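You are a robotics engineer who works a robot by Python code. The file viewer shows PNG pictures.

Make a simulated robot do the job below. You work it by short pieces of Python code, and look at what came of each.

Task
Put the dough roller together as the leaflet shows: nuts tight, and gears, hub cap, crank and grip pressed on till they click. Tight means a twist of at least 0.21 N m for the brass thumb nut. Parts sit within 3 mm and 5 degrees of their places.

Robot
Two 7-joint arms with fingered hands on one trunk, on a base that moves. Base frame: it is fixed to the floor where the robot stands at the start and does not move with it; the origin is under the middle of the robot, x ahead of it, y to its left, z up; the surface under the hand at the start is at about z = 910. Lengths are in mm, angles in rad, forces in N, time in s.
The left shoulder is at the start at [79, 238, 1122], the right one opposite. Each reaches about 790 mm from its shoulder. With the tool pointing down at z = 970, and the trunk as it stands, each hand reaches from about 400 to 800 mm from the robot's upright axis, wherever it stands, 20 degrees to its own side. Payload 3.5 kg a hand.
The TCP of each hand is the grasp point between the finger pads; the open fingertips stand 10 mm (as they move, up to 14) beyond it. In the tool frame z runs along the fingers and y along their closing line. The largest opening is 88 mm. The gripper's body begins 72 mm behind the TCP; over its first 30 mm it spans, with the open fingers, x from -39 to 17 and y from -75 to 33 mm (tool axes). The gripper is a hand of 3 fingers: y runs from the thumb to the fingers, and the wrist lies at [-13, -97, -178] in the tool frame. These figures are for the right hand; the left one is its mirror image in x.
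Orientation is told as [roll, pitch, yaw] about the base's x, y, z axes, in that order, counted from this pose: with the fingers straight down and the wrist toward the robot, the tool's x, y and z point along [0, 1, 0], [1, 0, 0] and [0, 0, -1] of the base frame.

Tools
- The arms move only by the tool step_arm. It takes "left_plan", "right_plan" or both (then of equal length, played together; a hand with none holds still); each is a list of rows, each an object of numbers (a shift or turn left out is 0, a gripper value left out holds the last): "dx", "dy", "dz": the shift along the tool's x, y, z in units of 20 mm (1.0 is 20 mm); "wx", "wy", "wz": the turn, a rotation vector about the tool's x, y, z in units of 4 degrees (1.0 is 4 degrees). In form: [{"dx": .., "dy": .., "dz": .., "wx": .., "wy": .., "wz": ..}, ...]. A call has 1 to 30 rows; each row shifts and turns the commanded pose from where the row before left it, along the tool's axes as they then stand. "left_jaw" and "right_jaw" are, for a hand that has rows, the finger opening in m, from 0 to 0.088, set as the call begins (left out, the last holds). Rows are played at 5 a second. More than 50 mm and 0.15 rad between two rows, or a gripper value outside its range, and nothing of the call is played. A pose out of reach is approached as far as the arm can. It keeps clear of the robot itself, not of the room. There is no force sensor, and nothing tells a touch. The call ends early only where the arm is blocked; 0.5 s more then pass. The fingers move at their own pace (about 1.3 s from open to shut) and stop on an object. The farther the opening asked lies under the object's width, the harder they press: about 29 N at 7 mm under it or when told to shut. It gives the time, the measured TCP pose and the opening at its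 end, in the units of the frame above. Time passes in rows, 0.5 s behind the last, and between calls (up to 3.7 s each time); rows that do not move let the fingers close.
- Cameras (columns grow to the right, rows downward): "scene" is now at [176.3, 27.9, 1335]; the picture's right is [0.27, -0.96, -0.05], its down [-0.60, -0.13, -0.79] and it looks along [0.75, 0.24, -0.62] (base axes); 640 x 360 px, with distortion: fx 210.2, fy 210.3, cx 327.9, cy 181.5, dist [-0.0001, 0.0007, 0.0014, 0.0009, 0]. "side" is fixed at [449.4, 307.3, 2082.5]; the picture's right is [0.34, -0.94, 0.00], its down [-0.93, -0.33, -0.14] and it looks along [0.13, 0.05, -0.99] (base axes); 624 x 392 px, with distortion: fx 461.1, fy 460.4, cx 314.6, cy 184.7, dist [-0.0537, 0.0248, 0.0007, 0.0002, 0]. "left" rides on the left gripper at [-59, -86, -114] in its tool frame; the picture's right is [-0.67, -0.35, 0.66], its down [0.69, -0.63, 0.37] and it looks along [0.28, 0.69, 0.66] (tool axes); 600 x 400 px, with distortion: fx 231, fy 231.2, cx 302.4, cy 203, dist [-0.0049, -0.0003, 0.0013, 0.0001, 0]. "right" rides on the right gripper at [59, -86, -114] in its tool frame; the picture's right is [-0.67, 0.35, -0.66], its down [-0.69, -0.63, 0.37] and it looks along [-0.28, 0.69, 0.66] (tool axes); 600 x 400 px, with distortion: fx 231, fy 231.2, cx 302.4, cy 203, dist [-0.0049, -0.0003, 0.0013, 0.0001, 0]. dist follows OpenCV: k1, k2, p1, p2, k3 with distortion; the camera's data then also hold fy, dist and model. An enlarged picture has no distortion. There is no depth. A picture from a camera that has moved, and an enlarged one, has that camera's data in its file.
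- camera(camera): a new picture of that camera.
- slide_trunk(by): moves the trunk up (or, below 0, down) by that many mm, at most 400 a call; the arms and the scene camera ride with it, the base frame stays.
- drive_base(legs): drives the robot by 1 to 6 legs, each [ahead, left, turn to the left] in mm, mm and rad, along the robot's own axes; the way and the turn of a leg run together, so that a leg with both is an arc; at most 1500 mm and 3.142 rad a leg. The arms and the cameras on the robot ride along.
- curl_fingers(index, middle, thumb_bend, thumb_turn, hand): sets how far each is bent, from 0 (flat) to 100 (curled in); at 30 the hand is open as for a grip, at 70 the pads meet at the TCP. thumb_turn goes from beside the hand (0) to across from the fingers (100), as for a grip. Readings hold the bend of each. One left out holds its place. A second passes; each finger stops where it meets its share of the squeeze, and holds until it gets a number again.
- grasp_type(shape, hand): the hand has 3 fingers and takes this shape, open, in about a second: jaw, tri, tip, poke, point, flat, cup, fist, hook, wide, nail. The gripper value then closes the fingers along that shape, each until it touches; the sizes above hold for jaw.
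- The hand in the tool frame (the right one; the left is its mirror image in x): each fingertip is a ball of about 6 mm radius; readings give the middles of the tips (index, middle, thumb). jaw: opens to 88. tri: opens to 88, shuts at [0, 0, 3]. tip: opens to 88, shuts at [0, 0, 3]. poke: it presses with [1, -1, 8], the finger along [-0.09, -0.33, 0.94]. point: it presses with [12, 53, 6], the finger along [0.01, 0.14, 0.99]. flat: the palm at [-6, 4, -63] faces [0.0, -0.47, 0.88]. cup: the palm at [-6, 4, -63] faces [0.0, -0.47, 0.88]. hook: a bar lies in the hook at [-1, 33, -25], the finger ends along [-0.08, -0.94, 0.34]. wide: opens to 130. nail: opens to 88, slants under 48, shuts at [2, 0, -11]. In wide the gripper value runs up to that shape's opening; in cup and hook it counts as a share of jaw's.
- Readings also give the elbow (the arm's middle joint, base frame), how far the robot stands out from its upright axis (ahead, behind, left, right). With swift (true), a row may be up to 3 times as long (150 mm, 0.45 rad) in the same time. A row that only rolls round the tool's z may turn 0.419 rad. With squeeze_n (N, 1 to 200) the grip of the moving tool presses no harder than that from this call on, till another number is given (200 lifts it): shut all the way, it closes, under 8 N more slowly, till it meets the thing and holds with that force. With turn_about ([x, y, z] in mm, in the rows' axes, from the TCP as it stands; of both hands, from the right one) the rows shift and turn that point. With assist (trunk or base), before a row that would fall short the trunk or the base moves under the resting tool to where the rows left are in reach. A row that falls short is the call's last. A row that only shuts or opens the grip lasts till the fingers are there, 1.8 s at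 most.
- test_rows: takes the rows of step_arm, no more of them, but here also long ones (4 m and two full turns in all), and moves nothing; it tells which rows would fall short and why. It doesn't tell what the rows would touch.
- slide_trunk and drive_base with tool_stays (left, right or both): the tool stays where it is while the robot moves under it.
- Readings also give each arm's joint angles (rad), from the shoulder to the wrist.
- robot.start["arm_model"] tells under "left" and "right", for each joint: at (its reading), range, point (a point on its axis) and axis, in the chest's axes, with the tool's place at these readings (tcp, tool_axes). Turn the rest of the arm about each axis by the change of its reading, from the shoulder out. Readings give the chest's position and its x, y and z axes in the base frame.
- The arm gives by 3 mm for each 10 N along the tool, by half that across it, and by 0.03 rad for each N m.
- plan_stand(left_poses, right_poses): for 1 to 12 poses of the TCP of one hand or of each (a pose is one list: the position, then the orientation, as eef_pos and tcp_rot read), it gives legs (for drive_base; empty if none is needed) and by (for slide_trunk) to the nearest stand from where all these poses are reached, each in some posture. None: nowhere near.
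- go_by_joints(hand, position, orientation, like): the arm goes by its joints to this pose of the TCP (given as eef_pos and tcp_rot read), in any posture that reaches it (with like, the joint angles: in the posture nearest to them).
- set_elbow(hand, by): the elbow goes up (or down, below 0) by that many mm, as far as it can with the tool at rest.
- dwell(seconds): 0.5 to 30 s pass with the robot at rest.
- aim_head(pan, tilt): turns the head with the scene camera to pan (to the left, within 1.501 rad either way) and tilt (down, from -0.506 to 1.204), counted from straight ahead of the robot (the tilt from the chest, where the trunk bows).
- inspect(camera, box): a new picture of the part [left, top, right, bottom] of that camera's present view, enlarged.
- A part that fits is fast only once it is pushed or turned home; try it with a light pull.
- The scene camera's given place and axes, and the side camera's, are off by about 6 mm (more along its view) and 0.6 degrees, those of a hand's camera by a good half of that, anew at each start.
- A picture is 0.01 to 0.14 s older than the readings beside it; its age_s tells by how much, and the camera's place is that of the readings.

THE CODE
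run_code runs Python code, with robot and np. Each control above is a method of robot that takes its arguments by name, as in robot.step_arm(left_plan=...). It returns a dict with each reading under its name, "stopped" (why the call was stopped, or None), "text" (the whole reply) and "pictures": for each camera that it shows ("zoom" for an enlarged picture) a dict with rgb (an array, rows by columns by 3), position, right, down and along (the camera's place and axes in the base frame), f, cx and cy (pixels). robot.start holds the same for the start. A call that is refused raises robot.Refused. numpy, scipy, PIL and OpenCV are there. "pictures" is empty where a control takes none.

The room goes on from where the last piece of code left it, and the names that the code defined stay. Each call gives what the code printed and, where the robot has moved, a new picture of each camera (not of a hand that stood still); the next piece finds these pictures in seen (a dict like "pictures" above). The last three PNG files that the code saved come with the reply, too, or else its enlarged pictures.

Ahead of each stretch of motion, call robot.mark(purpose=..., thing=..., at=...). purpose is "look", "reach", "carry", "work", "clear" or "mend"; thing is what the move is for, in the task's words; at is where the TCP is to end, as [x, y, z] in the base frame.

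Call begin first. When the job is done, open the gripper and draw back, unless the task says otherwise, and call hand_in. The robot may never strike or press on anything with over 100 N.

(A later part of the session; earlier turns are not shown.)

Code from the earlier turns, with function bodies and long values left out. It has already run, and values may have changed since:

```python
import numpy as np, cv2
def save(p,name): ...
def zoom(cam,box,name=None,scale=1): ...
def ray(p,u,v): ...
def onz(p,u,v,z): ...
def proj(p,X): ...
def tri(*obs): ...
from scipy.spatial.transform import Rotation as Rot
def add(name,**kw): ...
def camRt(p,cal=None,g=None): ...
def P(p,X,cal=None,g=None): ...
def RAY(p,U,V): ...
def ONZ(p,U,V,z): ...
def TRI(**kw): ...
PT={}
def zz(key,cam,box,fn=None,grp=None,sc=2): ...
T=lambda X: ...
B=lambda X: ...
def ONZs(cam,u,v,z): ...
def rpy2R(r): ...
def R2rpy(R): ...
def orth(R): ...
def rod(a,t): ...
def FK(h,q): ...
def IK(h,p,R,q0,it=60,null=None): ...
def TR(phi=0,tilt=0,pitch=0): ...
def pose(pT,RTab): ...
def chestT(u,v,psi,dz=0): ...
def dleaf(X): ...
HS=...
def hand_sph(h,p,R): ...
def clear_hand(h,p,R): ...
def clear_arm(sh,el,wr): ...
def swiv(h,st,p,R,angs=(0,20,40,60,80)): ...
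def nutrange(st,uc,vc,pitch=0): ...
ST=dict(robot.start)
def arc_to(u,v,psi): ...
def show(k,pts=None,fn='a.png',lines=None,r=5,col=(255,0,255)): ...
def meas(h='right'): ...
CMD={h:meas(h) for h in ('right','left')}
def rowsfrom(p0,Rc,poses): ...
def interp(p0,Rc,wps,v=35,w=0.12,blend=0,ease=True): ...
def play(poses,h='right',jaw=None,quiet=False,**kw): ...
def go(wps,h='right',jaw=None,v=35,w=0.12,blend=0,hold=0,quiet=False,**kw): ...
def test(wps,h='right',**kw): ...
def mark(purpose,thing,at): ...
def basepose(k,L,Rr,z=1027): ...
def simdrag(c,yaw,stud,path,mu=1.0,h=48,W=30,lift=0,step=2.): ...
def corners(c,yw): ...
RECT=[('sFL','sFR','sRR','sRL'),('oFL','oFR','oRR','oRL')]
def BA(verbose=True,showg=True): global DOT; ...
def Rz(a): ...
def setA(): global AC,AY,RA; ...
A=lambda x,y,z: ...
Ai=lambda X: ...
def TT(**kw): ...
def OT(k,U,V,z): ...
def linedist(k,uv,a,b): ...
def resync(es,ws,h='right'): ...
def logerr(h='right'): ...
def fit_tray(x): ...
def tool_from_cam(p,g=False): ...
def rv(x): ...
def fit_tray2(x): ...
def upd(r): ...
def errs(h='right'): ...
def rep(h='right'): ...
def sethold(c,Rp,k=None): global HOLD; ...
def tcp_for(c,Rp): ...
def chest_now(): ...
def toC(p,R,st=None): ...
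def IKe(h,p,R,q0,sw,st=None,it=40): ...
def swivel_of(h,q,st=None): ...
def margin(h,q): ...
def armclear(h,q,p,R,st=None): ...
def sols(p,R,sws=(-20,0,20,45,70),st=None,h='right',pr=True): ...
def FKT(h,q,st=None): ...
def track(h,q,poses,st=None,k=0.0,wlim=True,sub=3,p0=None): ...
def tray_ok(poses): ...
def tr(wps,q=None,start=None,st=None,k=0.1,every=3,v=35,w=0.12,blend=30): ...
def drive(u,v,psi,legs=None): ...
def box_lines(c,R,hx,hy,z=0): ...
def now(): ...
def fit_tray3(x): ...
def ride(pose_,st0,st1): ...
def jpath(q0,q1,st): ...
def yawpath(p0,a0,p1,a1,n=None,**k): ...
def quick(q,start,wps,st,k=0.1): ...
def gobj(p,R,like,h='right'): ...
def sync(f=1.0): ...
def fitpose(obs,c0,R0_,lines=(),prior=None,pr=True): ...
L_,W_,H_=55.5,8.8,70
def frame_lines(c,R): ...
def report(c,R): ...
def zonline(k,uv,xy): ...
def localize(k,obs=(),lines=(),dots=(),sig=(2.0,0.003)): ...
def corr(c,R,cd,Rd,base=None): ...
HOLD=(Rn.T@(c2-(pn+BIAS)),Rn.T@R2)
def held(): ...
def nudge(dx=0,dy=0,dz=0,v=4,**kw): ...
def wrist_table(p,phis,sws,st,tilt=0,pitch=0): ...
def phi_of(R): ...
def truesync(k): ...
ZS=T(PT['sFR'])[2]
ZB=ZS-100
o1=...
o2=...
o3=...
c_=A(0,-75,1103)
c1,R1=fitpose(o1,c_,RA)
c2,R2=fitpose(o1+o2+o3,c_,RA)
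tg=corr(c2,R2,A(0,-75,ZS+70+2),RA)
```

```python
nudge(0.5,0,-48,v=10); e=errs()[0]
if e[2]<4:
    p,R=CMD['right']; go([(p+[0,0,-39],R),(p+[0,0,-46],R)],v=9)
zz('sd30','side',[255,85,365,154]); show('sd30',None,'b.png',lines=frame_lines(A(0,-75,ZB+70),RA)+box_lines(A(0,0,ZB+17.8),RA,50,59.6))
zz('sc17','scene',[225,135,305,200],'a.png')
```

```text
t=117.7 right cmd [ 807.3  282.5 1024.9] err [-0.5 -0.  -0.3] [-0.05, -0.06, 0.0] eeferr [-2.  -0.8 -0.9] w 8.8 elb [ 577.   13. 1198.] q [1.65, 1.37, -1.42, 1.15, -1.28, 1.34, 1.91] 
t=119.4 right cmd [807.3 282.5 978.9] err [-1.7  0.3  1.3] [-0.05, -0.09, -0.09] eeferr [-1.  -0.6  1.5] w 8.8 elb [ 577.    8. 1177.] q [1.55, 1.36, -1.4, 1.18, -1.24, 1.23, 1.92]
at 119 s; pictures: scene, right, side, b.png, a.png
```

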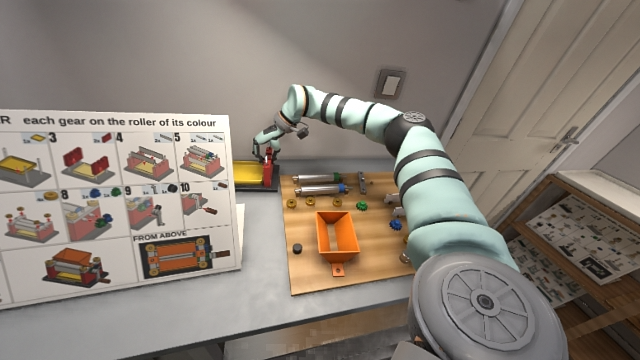

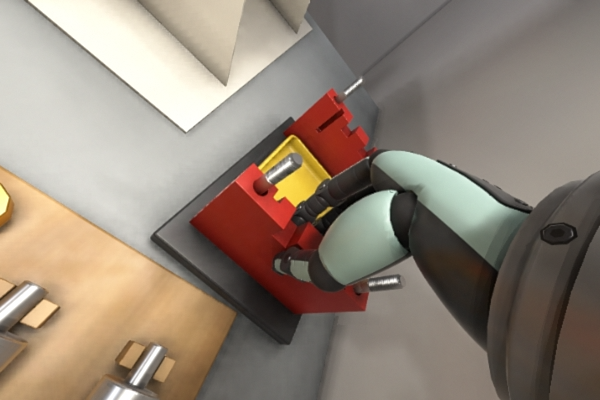

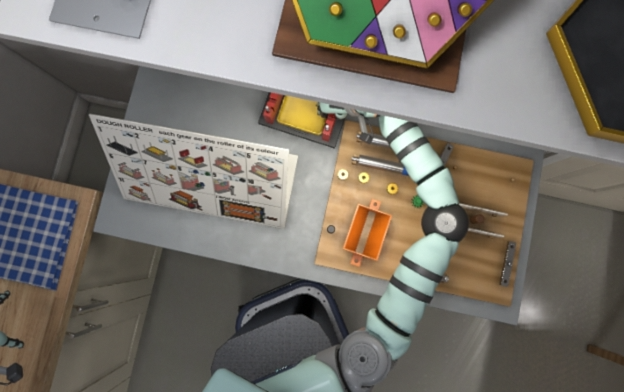

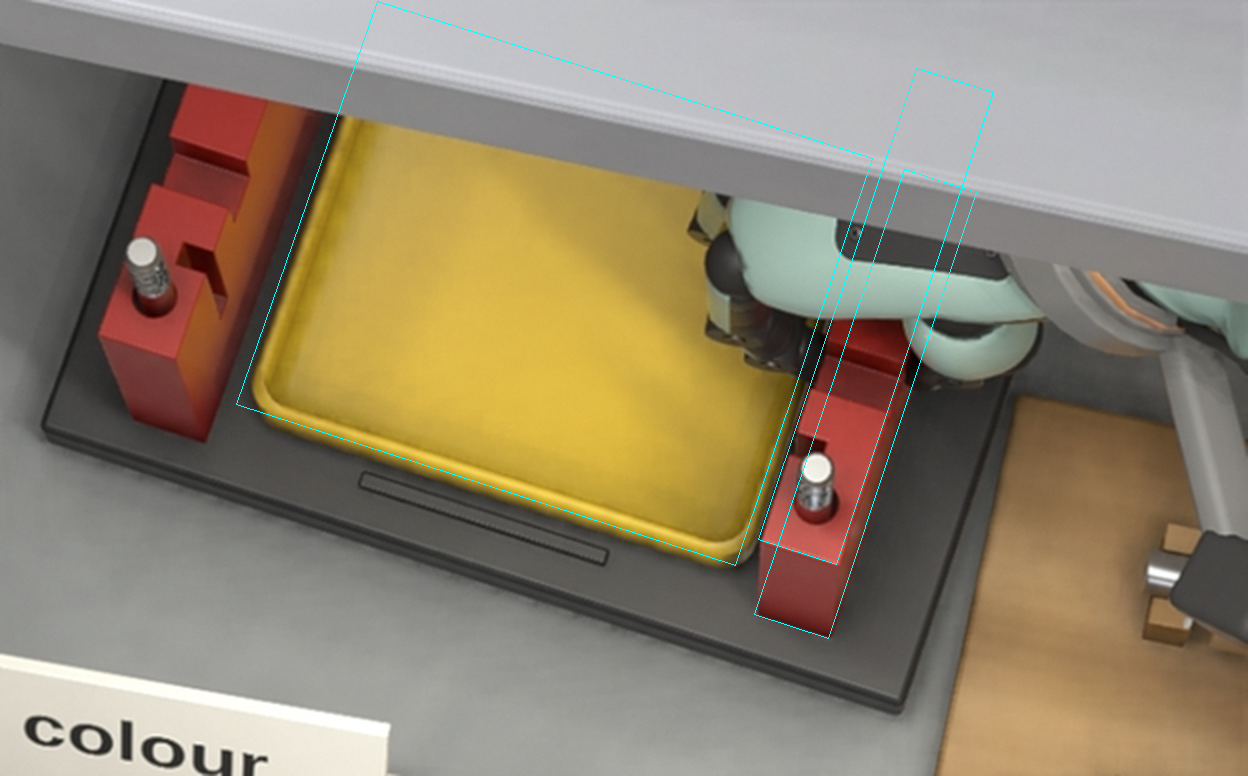

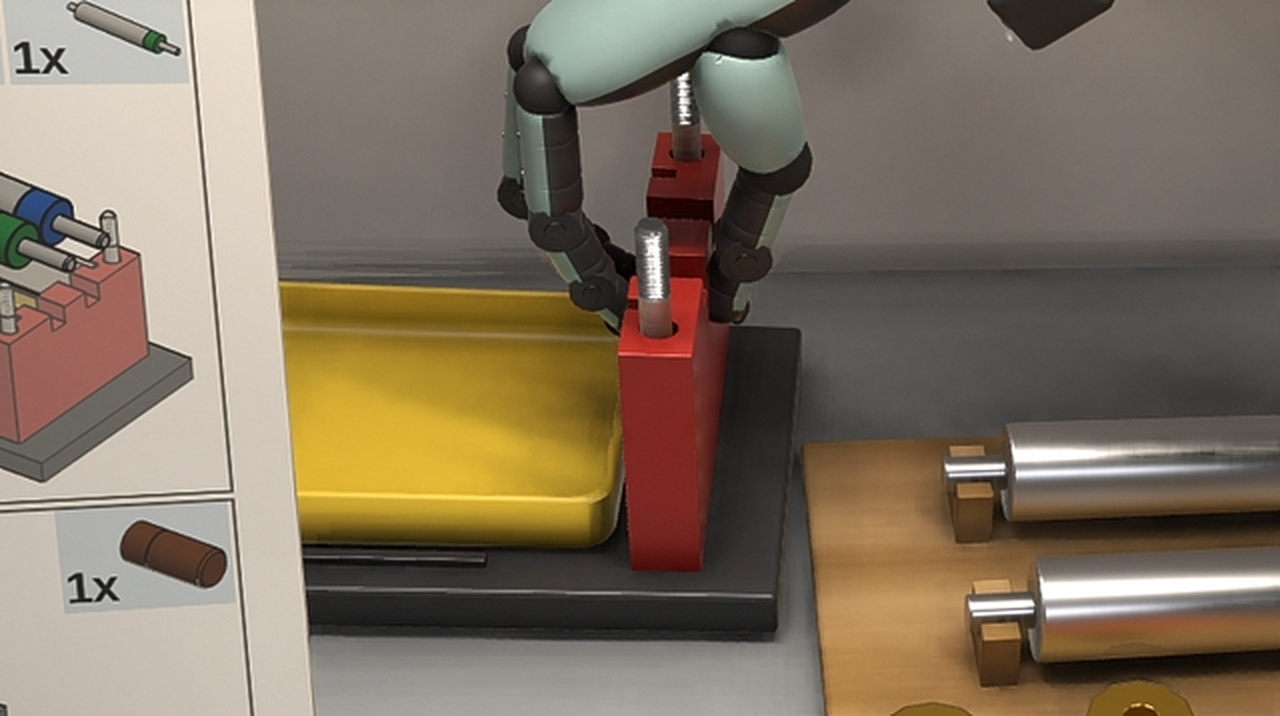

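```python
HS[2]=[63,-96,-123,19]
def both(p,R,st,sws=(-20,0,20,45)):
    for sg in (1,-1):
        s=''
        for sw in sws:
            got=None
            for q5 in (-2,2,0):
                q,e=IKe('right',p,R,[0.9,1.3,-0.6,1.6,q5,1.2*sg,0.5],sw,st,it=30)
                if e<5e-3 and np.sign(q[5])==sg and q[3]>0: got=q;break
            s+=f" {sw}:{np.round(got,1).tolist()} c{armclear('right',got,p,R,st):.0f} |" if got is not None else f' {sw}:- |'
        print('    ','+' if sg>0 else '-',s)
for tau in (35,):
    for nm,p,R,st in [('placeF35',A(-33,0,1030),TR(AY,tau),chestT(92,245,35)),('placeF10',A(-33,0,1030),TR(AY,tau),chestT(140,245,10)),('placeR10',A(33,0,1030),TR(AY,tau),chestT(140,245,10)),('placeR20',A(33,0,1030),TR(AY,tau),chestT(110,245,20)),('pick1 P10',np.array([658,-126,950.]),TR(0,tau),chestT(140,245,10)),('pick2 P10',np.array([603,-126,950.]),TR(0,tau),chestT(140,245,10)),('pick2 P0',np.array([603,-126,950.]),TR(0,tau),chestT(97,120,0)),('roller P10',np.array([725,130,935.]),TR(0,tau),chestT(140,245,10))]:
        print(nm); both(p,R,st)
```

```text
placeF35
     +  -20:[1.0, 1.2, -0.5, 1.8, -2.7, 1.5, -2.0] c7 | 0:[1.3, 1.4, -1.0, 1.8, -2.5, 1.2, -1.7] c7 | 20:[1.9, 1.5, -1.7, 1.8, -2.3, 0.9, -1.4] c7 | 45:[2.4, 1.3, -2.5, 1.8, -2.2, 0.5, -1.0] c7 |
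     -  -20:[1.0, 1.2, -0.5, 1.8, 1.3, -1.5, 2.1] c7 | 0:[1.3, 1.4, -1.0, 1.8, 1.3, -1.2, 2.1] c7 | 20:[1.9, 1.5, -1.7, 1.8, 1.3, -0.9, 2.2] c7 | 45:[2.4, 1.3, -2.5, 1.8, 1.2, -0.5, 2.4] c7 |
placeF10
     +  -20:[1.5, 0.6, -0.9, 1.5, -2.7, 1.4, -2.0] c7 | 0:[1.7, 0.7, -1.2, 1.5, -2.5, 1.2, -1.7] c7 | 20:[1.9, 0.8, -1.6, 1.5, -2.2, 0.9, -1.5] c7 | 45:[2.2, 0.7, -2.1, 1.5, -2.0, 0.6, -1.2] c7 |
     -  -20:[1.5, 0.6, -0.9, 1.5, 1.2, -1.4, 2.0] c7 | 0:[1.7, 0.7, -1.2, 1.5, 1.3, -1.2, 2.1] c7 | 20:[1.9, 0.8, -1.6, 1.5, 1.4, -0.9, 2.2] c7 | 45:[2.2, 0.7, -2.1, 1.5, 1.5, -0.6, 2.2] c7 |
placeR10
     +  -20:[1.5, 0.6, -0.9, 1.1, -2.6, 1.2, -2.1] c36 | 0:[1.7, 0.6, -1.2, 1.1, -2.3, 1.0, -1.9] c36 | 20:[1.9, 0.7, -1.6, 1.1, -2.0, 0.8, -1.8] c36 | 45:[2.1, 0.6, -2.1, 1.1, -1.5, 0.5, -1.7] c36 |
     -  -20:[1.5, 0.6, -0.9, 1.1, 1.3, -1.2, 1.7] c36 | 0:[1.7, 0.6, -1.2, 1.1, 1.4, -1.0, 1.8] c36 | 20:[1.9, 0.7, -1.6, 1.1, 1.6, -0.8, 1.8] c36 | 45:[2.1, 0.6, -2.1, 1.1, 1.9, -0.5, 1.7] c36 |
placeR20
     +  -20:[1.4, 0.8, -0.8, 1.2, -2.6, 1.3, -2.1] c36 | 0:[1.6, 0.9, -1.2, 1.2, -2.3, 1.0, -1.9] c36 | 20:[1.8, 0.9, -1.6, 1.2, -2.0, 0.8, -1.7] c36 | 45:[2.1, 0.8, -2.2, 1.2, -1.6, 0.5, -1.6] c36 |
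     -  -20:[1.4, 0.8, -0.8, 1.2, 1.3, -1.3, 1.7] c36 | 0:[1.6, 0.9, -1.2, 1.2, 1.4, -1.0, 1.8] c36 | 20:[1.8, 0.9, -1.6, 1.2, 1.6, -0.8, 1.8] c36 | 45:[2.1, 0.8, -2.2, 1.2, 1.8, -0.5, 1.8] c36 |
pick1 P10
     +  -20:[-0.1, 1.2, 0.5, 1.8, -1.8, 1.2, -3.1] c51 | 0:[-0.3, 1.5, 0.4, 1.8, -1.4, 0.9, -3.1] c102 | 20:[-0.7, 1.7, 0.6, 1.8, -0.9, 0.6, 3.0] c102 | 45:[-3.1, 1.7, 2.6, 1.8, 0.1, 0.5, 2.2] c102 |
     -  -20:[-0.1, 1.2, 0.5, 1.8, 2.0, -1.2, 0.7] c51 | 0:[-0.3, 1.5, 0.4, 1.8, 2.2, -0.9, 0.5] c102 | 20:[-0.7, 1.7, 0.6, 1.8, 2.5, -0.6, 0.2] c102 | 45:[0.3, 2.1, -0.7, 1.8, -2.9, -0.5, -0.6] c102 |
pick2 P10
     +  -20:[-0.3, 1.2, 0.7, 2.0, -1.8, 1.2, -3.1] c61 | 0:[-0.6, 1.4, 0.7, 2.0, -1.4, 0.9, -3.1] c102 | 20:[-1.1, 1.6, 0.9, 1.9, -1.0, 0.6, 3.0] c102 | 45:[0.8, 2.2, -1.3, 2.0, 0.1, 0.5, 2.2] c102 |
     -  -20:[-0.3, 1.2, 0.7, 2.0, 2.0, -1.2, 0.7] c61 | 0:[-0.6, 1.4, 0.7, 2.0, 2.2, -0.9, 0.5] c102 | 20:[-1.1, 1.6, 0.9, 1.9, 2.5, -0.6, 0.1] c102 | 45:[0.8, 2.2, -1.3, 2.0, -2.8, -0.5, -0.8] c102 |
pick2 P0
     +  -20:[0.5, 1.2, -0.2, 2.0, -2.1, 1.1, -2.6] c52 | 0:[0.7, 1.5, -0.6, 2.0, -1.9, 0.8, -2.4] c102 | 20:[1.5, 1.6, -1.5, 2.1, -1.8, 0.4, -2.2] c102 | 45:[2.4, 1.4, -2.7, 2.0, 1.7, 0.0, 1.0] c102 |
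     -  -20:[0.5, 1.2, -0.2, 2.0, 1.6, -1.1, 1.2] c52 | 0:[0.7, 1.5, -0.6, 2.0, 1.6, -0.8, 1.2] c102 | 20:[1.5, 1.6, -1.5, 2.1, 1.6, -0.4, 1.2] c102 | 45:[2.4, 1.4, -2.7, 2.0, -1.5, -0.0, -2.0] c102 |
roller P10
     +  -20:[0.7, 1.1, -0.4, 2.0, -2.4, 1.1, -2.2] c17 | 0:[1.0, 1.4, -0.9, 2.0, -2.3, 0.8, -1.9] c87 | 20:[1.6, 1.5, -1.6, 2.0, -2.3, 0.5, -1.6] c87 | 45:[2.2, 1.3, -2.4, 2.0, -3.0, 0.3, -0.5] c87 |
     -  -20:[0.7, 1.1, -0.4, 2.0, 1.3, -1.2, 1.5] c17 | 0:[1.0, 1.4, -0.9, 2.0, 1.3, -0.8, 1.6] c87 | 20:[1.6, 1.5, -1.6, 2.0, 1.1, -0.5, 1.9] c87 | 45:[2.2, 1.3, -2.4, 2.0, 0.2, -0.3, 2.8] c87 |
at 119 s; pictures: none, as the robot has not moved
```

```python
p,R=CMD['right']; up=[(p+[0,0,45],R),(p+[-40,-70,95],R),(p+[-110,-130,105],TR(70))]
mark('clear','side frame',up[-1][0])
go([CMD['right']],jaw=34,hold=1,quiet=True)
go(up,blend=20,quiet=True)
s1=[TT(sd2=(327,541),sc2=(264,339),r2=(792,66))[0],TT(sd2=(906,665),sc2=(940,375),r2=(1083,298))[0]]
s2=[TT(sd3=(502,88),sc2=(277,507),r2=(717,169))[0],TT(sd3=(1036,202),r2=(1036,406))[0]]
print(s1,s2)
cS1=(s1[0]+s1[1])/2; cS2=(s2[0]+s2[1])/2
RS=TR(0,20); gS=cS2+[0,-30,-9]
mark('reach','scraper',gS)
r=drive(130,245,10)
qn=np.array(ST['right_joint angles'])
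q2,e=IKe('right',gS+[0,0,75],RS,[0,1.3,0.5,1.9,2.0,-1.2,0.7],-10); print(q2.round(2).tolist(),e); jpath(qn,q2,None)
```

```text
[array([660. , -54.3, 954.1]), array([ 659.8, -194.8,  954.5])] [array([604.6, -53.8, 954.6]), array([ 604.6, -194. ,  955.4])]
robot [127.9 246.2] 10.0 | head pan, tilt: [-0.848, 0.55]
t=125.2 right cmd [ 640.5  -88.6 1083.7] err [0. 0. 0.] [0.0, 0.0, 0.0] eeferr [-0.7 -2.   1.1] w 34.8 elb [ 306. -252. 1230.] q [1.65, 2.01, -1.33, 1.84, -1.31, 1.25, 2.35] 
[-0.54, 1.44, 0.92, 1.93, 2.06, -1.28, 0.77] 0.00019495838333618556
  0.00 [ 637.  -91. 1086.] tilt 0 clr 240 elb [ 305. -253. 1230.]
  0.12 [ 665.  -10. 1120.] tilt 19 clr 230 elb [ 326. -249. 1228.]
  0.25 [ 692.   43. 1161.] tilt 38 clr 216 elb [ 344. -247. 1216.]
  0.38 [ 723.   52. 1194.] tilt 53 clr 189 elb [ 354. -249. 1195.]
  0.50 [ 755.   18. 1196.] tilt 59 clr 159 elb [ 353. -255. 1170.]
  0.62 [ 769.  -38. 1159.] tilt 54 clr 141 elb [ 340. -263. 1145.]
  0.75 [ 748.  -93. 1099.] tilt 41 clr 139 elb [ 314. -272. 1125.]
  0.88 [ 689. -132. 1045.] tilt 26 clr 136 elb [ 278. -280. 1114.]
  1.00 [ 605. -154. 1021.] tilt 20 clr 154 elb [ 234. -284. 1116.]
at 125 s; pictures: scene, right, left, side
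```

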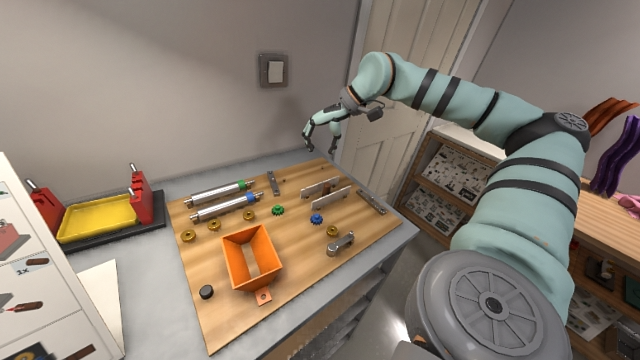

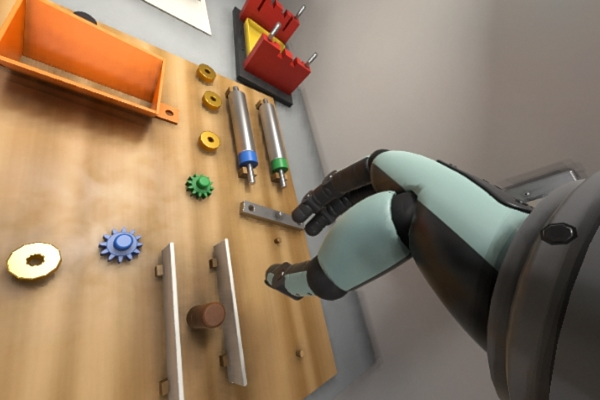

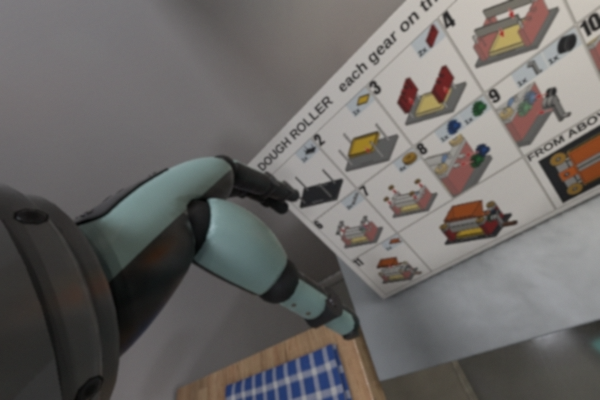

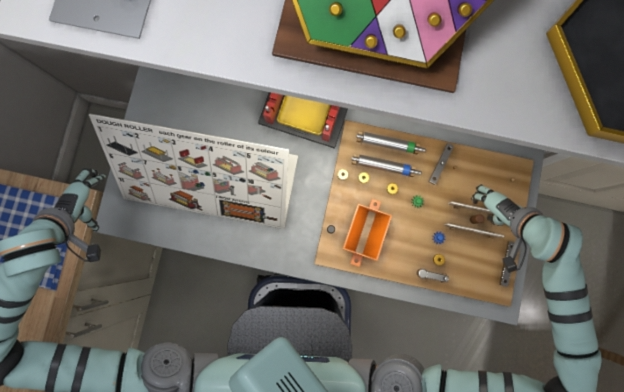

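```python
zz('sd31','side',[255,85,355,148],'a.png')
Rp=TR(AY,20)
q3,t=quick(q2,(gS+[0,0,75],RS),[(gS,RS),(gS+[0,0,60],RS),(A(20,-110,1075),Rp),(A(33,-30,1060),Rp),(A(33,-30,987),Rp),(A(33,-30,1060),Rp),(A(0,-130,1075),Rp),(cS1+[0,-30,60],RS),(cS1+[0,-30,-9],RS)],None); print(t)
gobj(gS+[0,0,75],RS,q2)
zz('r28','right',[100,60,430,340]); show('r28',{'a':B(s2[0]),'b':B(s2[1]),'c':B(s1[0]),'d':B(s1[1]),**{n:PT[n] for n in ['grip','gb','gg','n4','bAn']}},'b.png')
```

```text
e0.87 st0.44 c38 [-0.5, 1.7, 0.5, 1.8, 2.1, -0.8, 0.5]
head pan, tilt: [-0.848, 0.55]
t=128.9 right cmd [ 604.6 -153.9 1021. ] err [2.5 1.1 1. ] [0.01, -0.06, -0.27] eeferr [-0.2  1.   0.2] w 34.8 elb [ 234. -283. 1115.] q [-0.53, 1.43, 0.93, 1.93, 2.07, -1.3, 0.78]
at 129 s; pictures: scene, right, side, a.png, b.png
```

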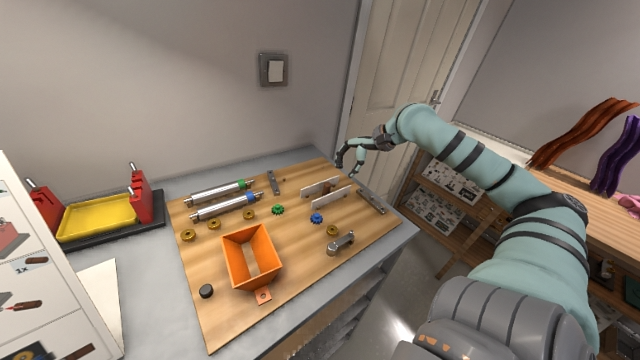

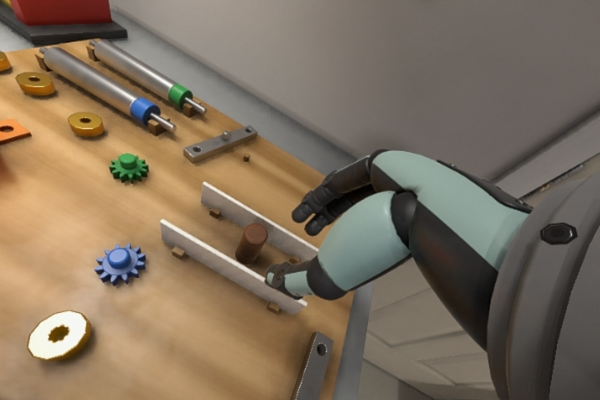

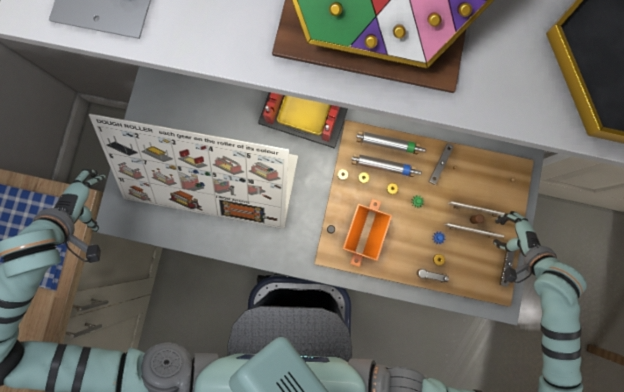

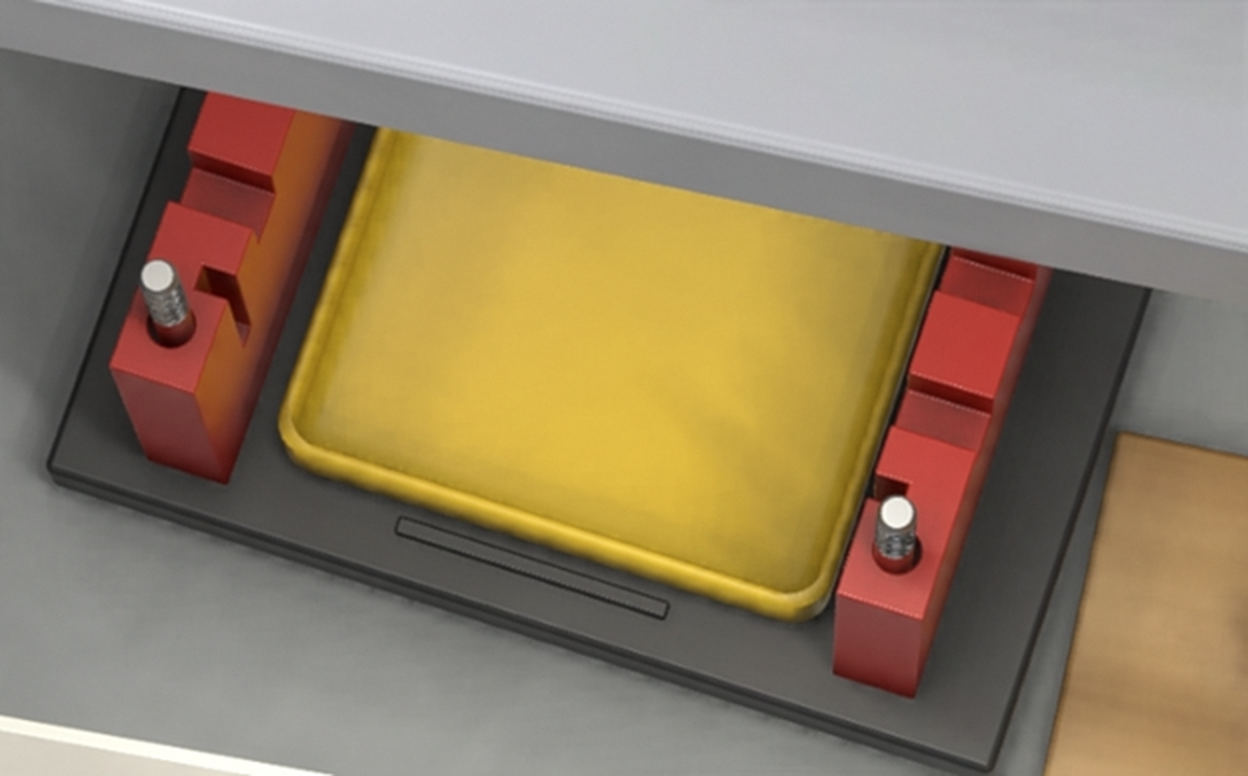

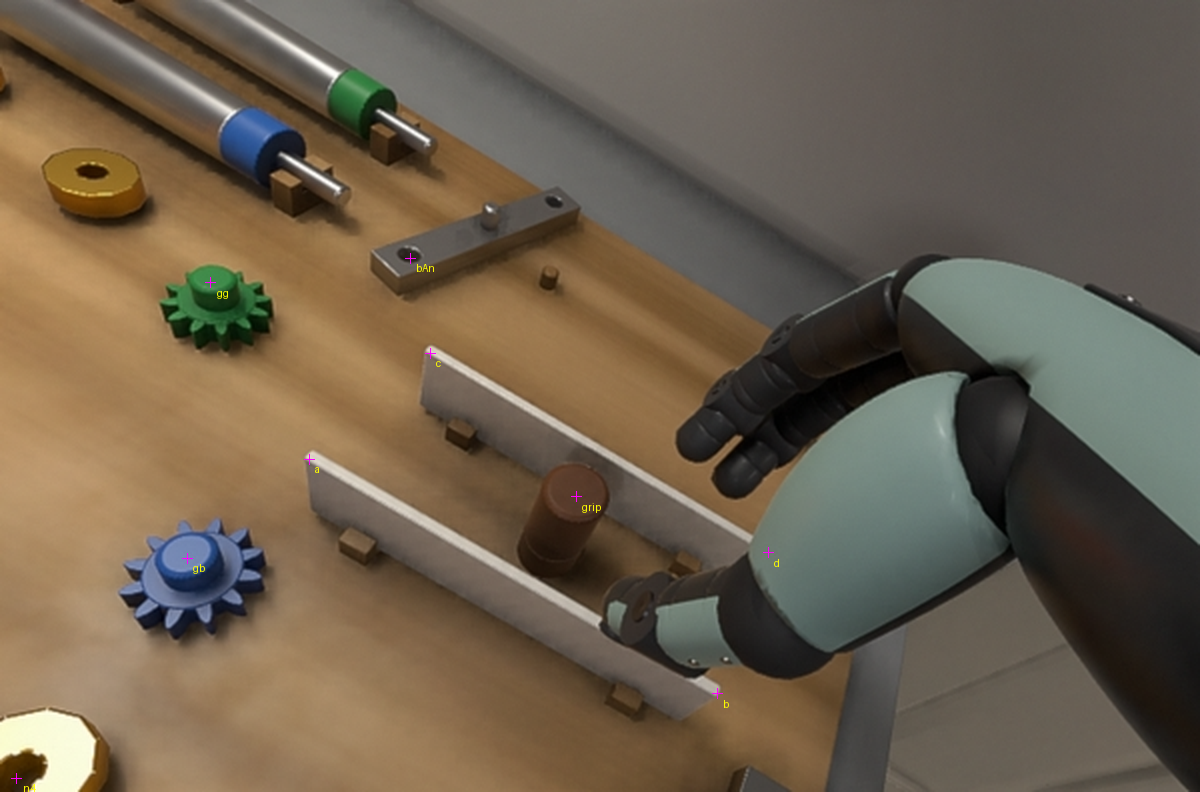

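```python
wps=[(gS,RS),(gS+[0,0,60],RS),(A(20,-110,1075),Rp),(A(33,-30,1060),Rp),(A(33,-30,987),Rp)]
tr(wps,every=2); test(wps)
zt=ZB+70
for n,uv in dict(L_far=(237,273),L_near=(229,297),L_back=(205,264),L_back2=(194,287),R_far=(878,474),R_near=(868,497),R_back=(907,483),Lc=(109,366),Lc2=(194,392),Rc=(835,594),Rc2=(923,618),Ln1=(169,201),Ln2=(252,226),Ln3=(188,152),Ln4=(272,177),Rn1=(891,426),Rn2=(977,451),Rn3=(908,373),Rn4=(993,398)).items(): print(n,Ai(OT('sd31',*uv,zt))[:2],end='; ')
```

```text
0 [ 605. -154. 1004.] [-0.49, 1.4, 0.85, 1.94, 2.01, -1.28, 0.77] e 0.0 sw -11 elb [ 234. -284. 1101.] clr 138
   2 [ 605. -154.  964.] [-0.42, 1.33, 0.73, 1.96, 1.91, -1.24, 0.74] e 0.0 sw -12 elb [ 231. -282. 1074.] clr 106
   4 [ 614. -137. 1007.] [-0.38, 1.41, 0.78, 1.96, 1.97, -1.32, 0.86] e 0.0 sw -13 elb [ 250. -283. 1094.] clr 136
   6 [ 646.  -80. 1019.] [-0.23, 1.61, 0.57, 1.99, 1.89, -1.18, 1.05] e 0.0 sw -4 elb [ 293. -277. 1137.] clr 155
   8 [ 678.  -21. 1029.] [-0.12, 2.09, 0.22, 1.96, 1.93, -0.7, 1.1] e 0.0 sw 27 elb [ 335. -227. 1257.] clr 204
   10 [ 711.   38. 1039.] [-0.41, 2.38, 0.43, 1.85, 2.0, -0.53, 1.17] e 0.0 sw 42 elb [ 378. -164. 1305.] clr 172
   12 [ 743.   97. 1050.] [-0.7, 2.49, 0.81, 1.69, 1.94, -0.67, 1.36] e 0.0 sw 39 elb [ 419. -132. 1293.] clr 139
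   14 [ 776.  155. 1060.] [-0.87, 2.57, 1.07, 1.58, 1.85, -0.77, 1.5] e 0.1 sw 34 elb [ 444. -112. 1276.] clr 107
   16 [ 809.  214. 1070.] [-0.91, 2.57, 1.13, 1.58, 1.7, -0.68, 1.62] e 0.36 sw 32 elb [ 446. -112. 1272.] clr 75
   18 [ 833.  276. 1068.] [-0.92, 2.57, 1.13, 1.62, 1.5, -0.58, 1.8] e 0.64 sw 32 elb [ 447. -113. 1270.] clr 50
   20 [ 845.  319. 1037.] [-0.97, 2.57, 1.14, 1.66, 1.31, -0.53, 1.97] e 0.84 sw 32 elb [ 452. -114. 1262.] clr 38
   22 [845. 320. 987.] [-1.05, 2.57, 1.14, 1.64, 1.28, -0.46, 1.91] e 0.88 sw 32 elb [ 457. -117. 1247.] clr 38
   maxerr 0.883 maxstep 0.33 minclr 38
8 every row is in reach
right fingertips at the last pose, as now bent (base frame): [[820.0, 431.0, 986.0], [821.0, 417.0, 981.0], [773.0, 425.0, 985.0]]
hand clearance 38.2072517521317
L_far [-30.9  66.2]; L_near [-36.   66.1]; L_back [-31.1  72.8]; L_back2 [-36.2  73.3]; R_far [-30.1 -67.2]; R_near [-35.2 -66.8]; R_back [-30.1 -73.2]; Lc [-56.7  84.1]; Lc2 [-56.5  66.4]; Rc [-55.8 -66.7]; Rc2 [-55.  -84.7]; Ln1 [-21.1  83.8]; Ln2 [-20.8  66.5]; Ln3 [-10.4  83.5]; Ln4 [-10.1  65.9]; Rn1 [-20.1 -66.7]; Rn2 [-19.6 -84.4]; Rn3 [ -8.8 -66.5]; Rn4 [ -8.4 -84. ];
at 129 s; pictures: scene, side
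```

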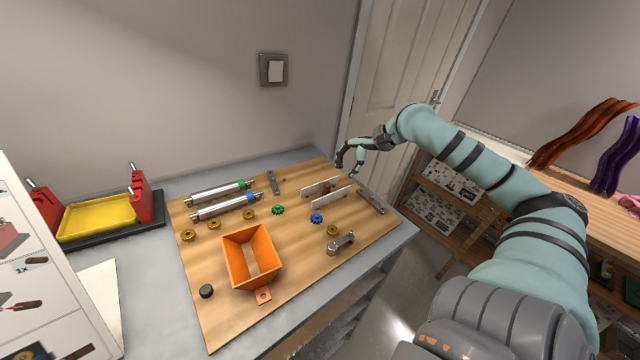

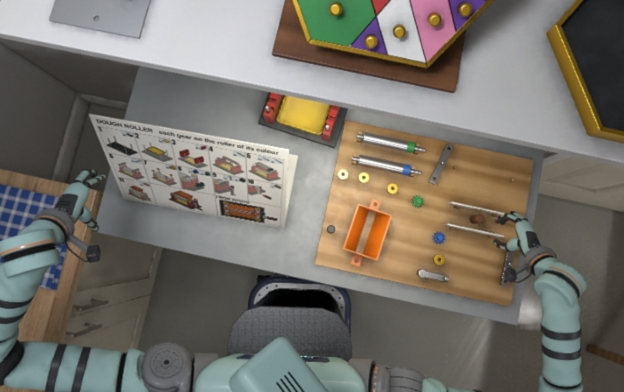

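```python
def test(wps,h='right',start=None,v=35,w=0.12,blend=20):
    poses=interp(*CMD[h],wps,v=v,w=w,blend=blend)
    while len(poses)>30:
        v*=1.15;w*=1.15; poses=interp(*CMD[h],wps,v=v,w=w,blend=blend)
    r=robot.test_rows(**{h+'_plan':rowsfrom(*CMD[h],poses)}); print(len(poses),'rows:',r['text'].split('\n')[0],'| hand clr',round(min(clear_hand(h,p,R) for p,R in poses)))
    q=np.array(ST[h+'_joint angles'])
    for k in (0.0,0.1,0.3): print('    k',k,quick(q,CMD[h],wps,None,k)[1])
for via in ([(740,-150,1000),(820,60,1010)],[(780,-120,1000),(835,120,1020)],[(700,-150,1000),(790,0,1000),(835,170,1020)]):
    wps=[(gS,RS),(gS+[0,0,52],RS)]+[(np.array(x,float),RS) for x in via]+[(A(25,-130,1062),Rp),(A(33,-30,1062),Rp),(A(33,-30,987),Rp)]
    test(wps)
```

```text
25 rows: every row is in reach | hand clr 38
    k 0.0 e0.04 st0.61 c38 [1.6, 0.5, -0.9, 1.0, 1.3, -1.4, 1.6]
    k 0.1 e0.00 st0.36 c38 [1.5, 0.5, -0.9, 1.0, 1.2, -1.4, 1.6]
    k 0.3 e0.00 st0.25 c38 [1.5, 0.5, -0.8, 1.0, 1.2, -1.4, 1.6]
25 rows: every row is in reach | hand clr 38
    k 0.0 e0.02 st0.68 c38 [1.6, 0.5, -0.9, 1.0, 1.3, -1.4, 1.6]
    k 0.1 e0.00 st0.39 c38 [1.5, 0.5, -0.9, 1.0, 1.2, -1.4, 1.6]
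    k 0.3 e0.00 st0.27 c38 [1.5, 0.5, -0.8, 1.0, 1.2, -1.4, 1.6]
25 rows: every row is in reach | hand clr 38
    k 0.0 e0.86 st0.33 c38 [-1.2, 2.6, 1.3, 1.7, 1.3, -0.7, 2.0]
    k 0.1 e0.00 st0.31 c38 [1.5, 0.5, -0.9, 1.0, 1.2, -1.4, 1.6]
    k 0.3 e0.00 st0.22 c38 [1.5, 0.5, -0.8, 1.0, 1.2, -1.4, 1.6]
at 129 s; pictures: scene, side
```

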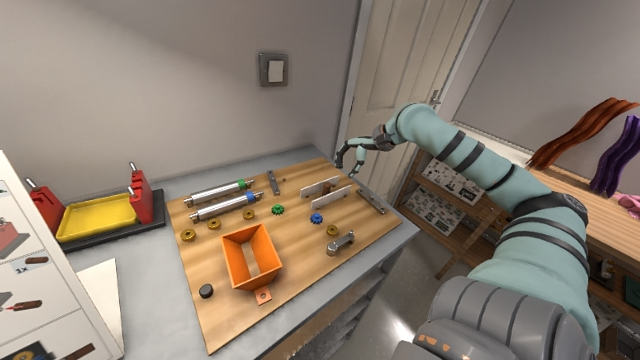

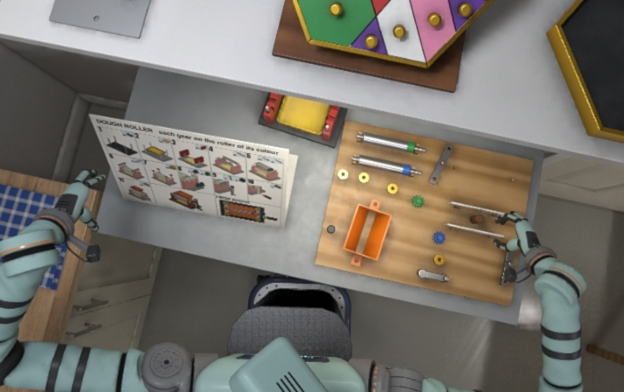

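```python
resync([0.8,0.8,0.5],[0,0,-0.2])
mark('reach','scraper',gS)
go([(gS+[0,-8,35],RS),(gS,RS)],jaw=20,v=14,quiet=True)
go([CMD['right']],jaw=0); print(ST['right_fingertips'])
mark('carry','scraper',A(33,-30,987))
go([(gS+[0,0,54],RS)],v=14)
zz('r29','right',[0,40,420,360],'a.png'); zz('sd32','side',[435,185,535,248],'b.png')
```

```text
t=132.7 right cmd [ 604.6 -153.9  946. ] err [ 4.4 -0.3  0.6] [0.17, 0.12, 0.28] eeferr [ 1.7 -0.1  1.5] w 0.1 elb [ 229. -281. 1085.] q [-0.48, 1.35, 0.7, 1.95, 1.9, -1.13, 0.68] 
[[5.2, 3.0, 3.4], [-8.0, 3.6, 1.4], [-0.2, -7.2, 1.3]]
t=134.1 right cmd [ 604.6 -153.9 1000. ] err [ 2.4 -2.9 -0.8] [0.08, 0.02, 0.06] eeferr [-1.6 -2.1  0.2] w 0.1 elb [ 229. -282. 1102.] q [-0.53, 1.4, 0.87, 1.94, 2.03, -1.26, 0.74]
at 134 s; pictures: scene, right, side, a.png, b.png
```

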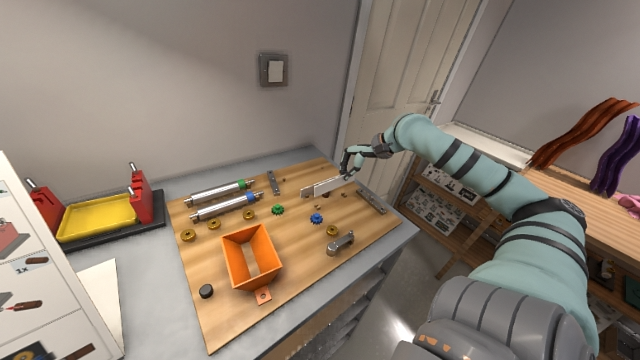

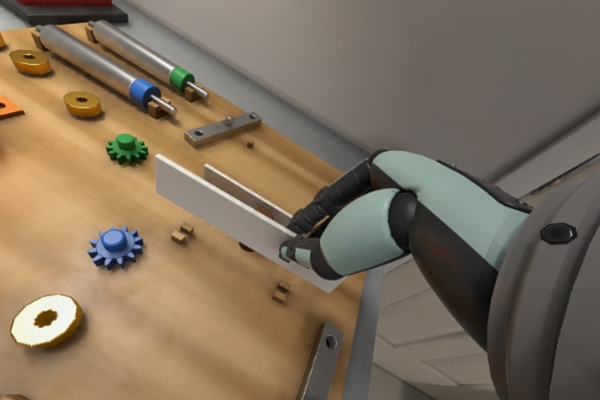

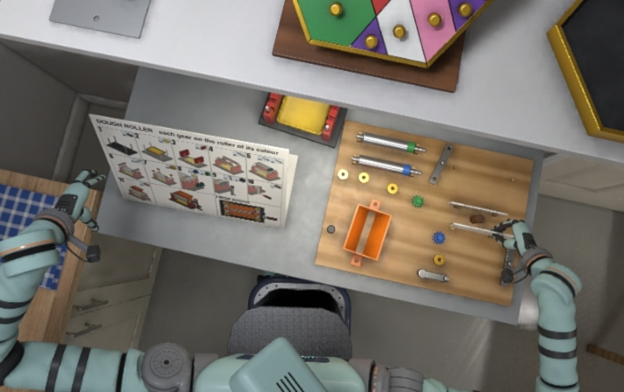

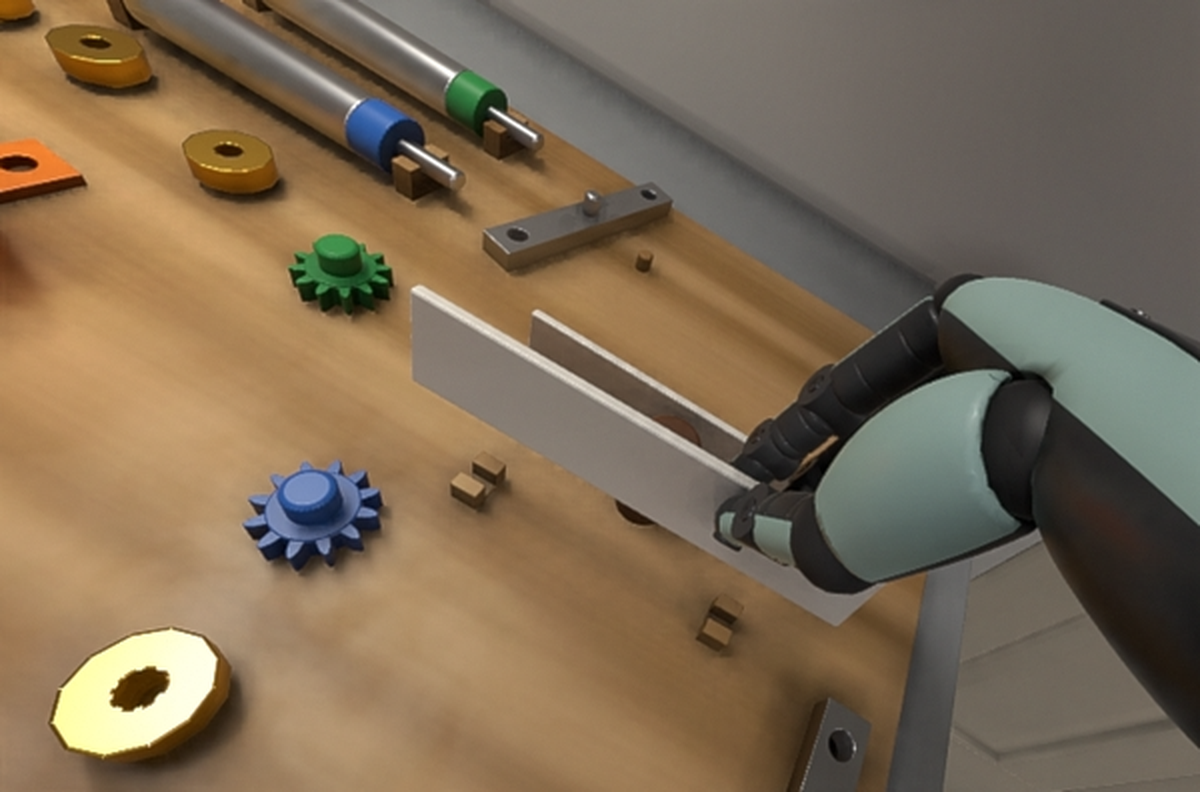

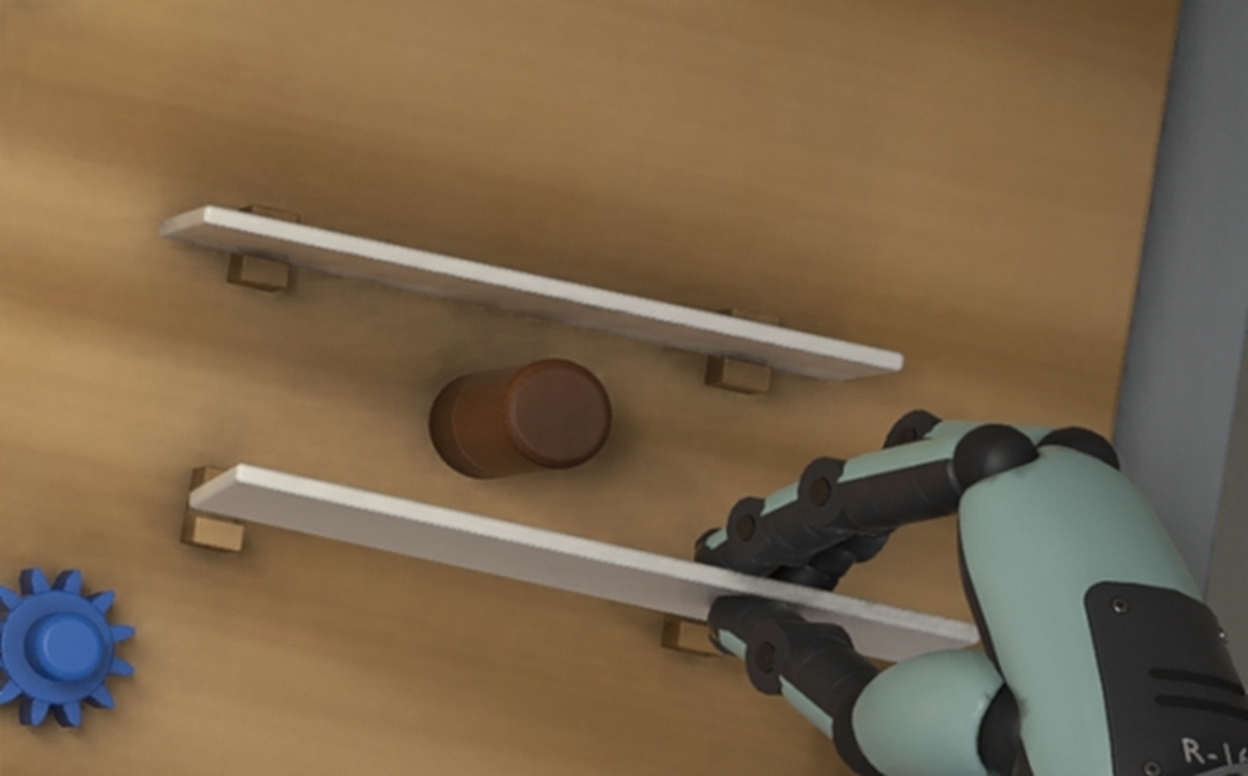

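```python
localize('r29',obs=[('r29',(228,149),T(PT['n3'])),('r29',(95,42),T(PT['n2'])),('r29',(517,234),T(PT['bAn'])),('r29',(649,195),T(PT['bAf'])),('r29',(336,247),T(PT['gg'])),('r29',(308,489),T(PT['gb'])),('r29',(139,688),T(PT['n4'])),('r29',(842,745),T(PT['bBf']))])
t_,l_,h_=1.75,70.2,35
def scr_lines(c,R): return [[B(c+R@np.array(x)) for x in [(-t_,l_,0),(-t_,-l_,0),(-t_,-l_,-h_),(-t_,l_,-h_),(-t_,l_,0),(t_,l_,0),(t_,-l_,0),(-t_,-l_,0)]]]
o=[('r29',(411,290),(-t_,l_,0)),('r29',(412,381),(-t_,l_,-h_)),('r29',(836,627),(-t_,-l_,-h_)),('sd32',(239,469),(0,l_,0)),('sd32',(979,633),(0,-l_,0)),('sd32',(190,504),(-t_,l_,-h_))]
ln=[('r29',(430,290),(t_,l_,0),(t_,-l_,0)),('r29',(755,481),(t_,l_,0),(t_,-l_,0)),('r29',(700,547),(-t_,l_,-h_),(-t_,-l_,-h_)),('r29',(878,588),(-t_,-l_,0),(-t_,-l_,-h_)),('sd32',(690,618),(-t_,l_,-h_),(-t_,-l_,-h_))]
c1,R1=fitpose(o,cS2+[0,0,54],np.eye(3),lines=ln)
sethold(c1,R1,'r29'); print(HOLD[0]); BIAS=tool_from_cam('r29',True)[0]-tool_from_cam('r29')[0]
hv=tcp_for(A(32.8,0,ZB+70+35+5),RA@Rz(-0.4)); print(hv[0],np.degrees(Rot.from_matrix(hv[1]@TR(AY,20).T).as_rotvec()))
wps=[(np.array([780,-120,1003.]),RS),(np.array([830,50,1045.]),RS),(A(25,-185,1068),hv[1]),(hv[0]+[0,0,35],hv[1]),hv]
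test(wps)
```

```text
loc [-2.9  0.8  0.3] [-0.09, 0.05, 0.05] res [ 1.  1. -0.  0.  1.  0.  0. -0. -2. -1. -1.  0.  0.  0.  0. -0.]
fit [ 603.9 -125.1 1007.7] [-2.29, 5.11, -0.81] sd [0.12, 0.13, 0.21, 0.18, 0.26, 0.09] res [-1. -1.  2.  3. -2.  0.  0.  1. -0.  1. -1.  0.  1.  3. -2.  0.  2.]
[32.  -0.1  2.9]
[ 845.9  318.8 1028.2] [ 1.7 -5.3  0.5]
21 rows: every row is in reach | hand clr 40
    k 0.0 e0.78 st0.48 c40 [-1.2, 2.6, 1.4, 1.6, 1.2, -0.6, 2.0]
    k 0.1 e0.00 st0.54 c40 [1.6, 0.6, -0.9, 1.1, 1.2, -1.4, 1.6]
    k 0.3 e0.00 st0.35 c40 [1.5, 0.5, -0.8, 1.1, 1.2, -1.4, 1.6]
at 134 s; pictures: scene, side
```

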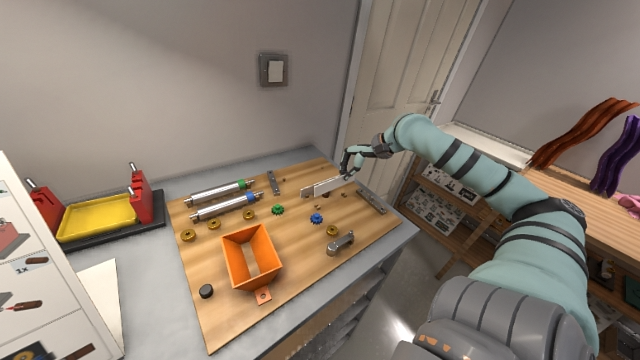

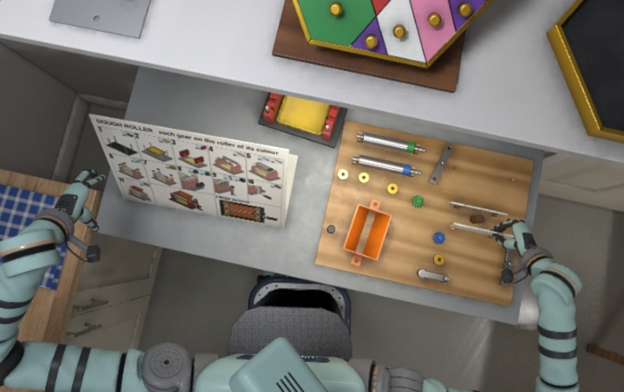

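```python
truesync('r29')
wps=[(np.array([790,-140,1000.]),RS),(np.array([832,20,1005.]),RS),(np.array([836,150,1066.]),hv[1]),(hv[0]+[-3,-10,40],hv[1]),hv]
test(wps,blend=15)
go(wps,blend=15,v=32)
c_,R_=held(); print(Ai(c_))
zz('r30','right',[30,60,420,340]); show('r30',{n:PT[n] for n in RECT[0]},'a.png',lines=scr_lines(c_,R_))
zz('sc18','scene',[10,140,190,260]); show('sc18',{n:PT[n] for n in RECT[0]},'b.png',lines=scr_lines(c_,R_))
```

```text
true-cmd [-0.6 -2.3 -0.5] bias [-2.9  0.6  0.3]
21 rows: every row is in reach | hand clr 40
    k 0.0 e0.12 st0.50 c40 [1.6, 0.6, -0.9, 1.1, 1.2, -1.4, 1.6]
    k 0.1 e0.00 st0.51 c40 [1.6, 0.6, -0.9, 1.1, 1.2, -1.4, 1.6]
    k 0.3 e0.00 st0.35 c40 [1.5, 0.5, -0.8, 1.1, 1.2, -1.4, 1.6]
t=139.5 right cmd [ 845.9  318.8 1028.2] err [ 1.6  4.5 -0.1] [-0.46, -0.5, 0.03] eeferr [-1.   3.5  0.2] w 0.1 elb [ 555.   36. 1103.] q [1.52, 0.54, -0.81, 1.15, 1.17, -1.46, 1.64] 
[  30.8    5.  1037.6]
at 139 s; pictures: scene, right, side, a.png, b.png
```

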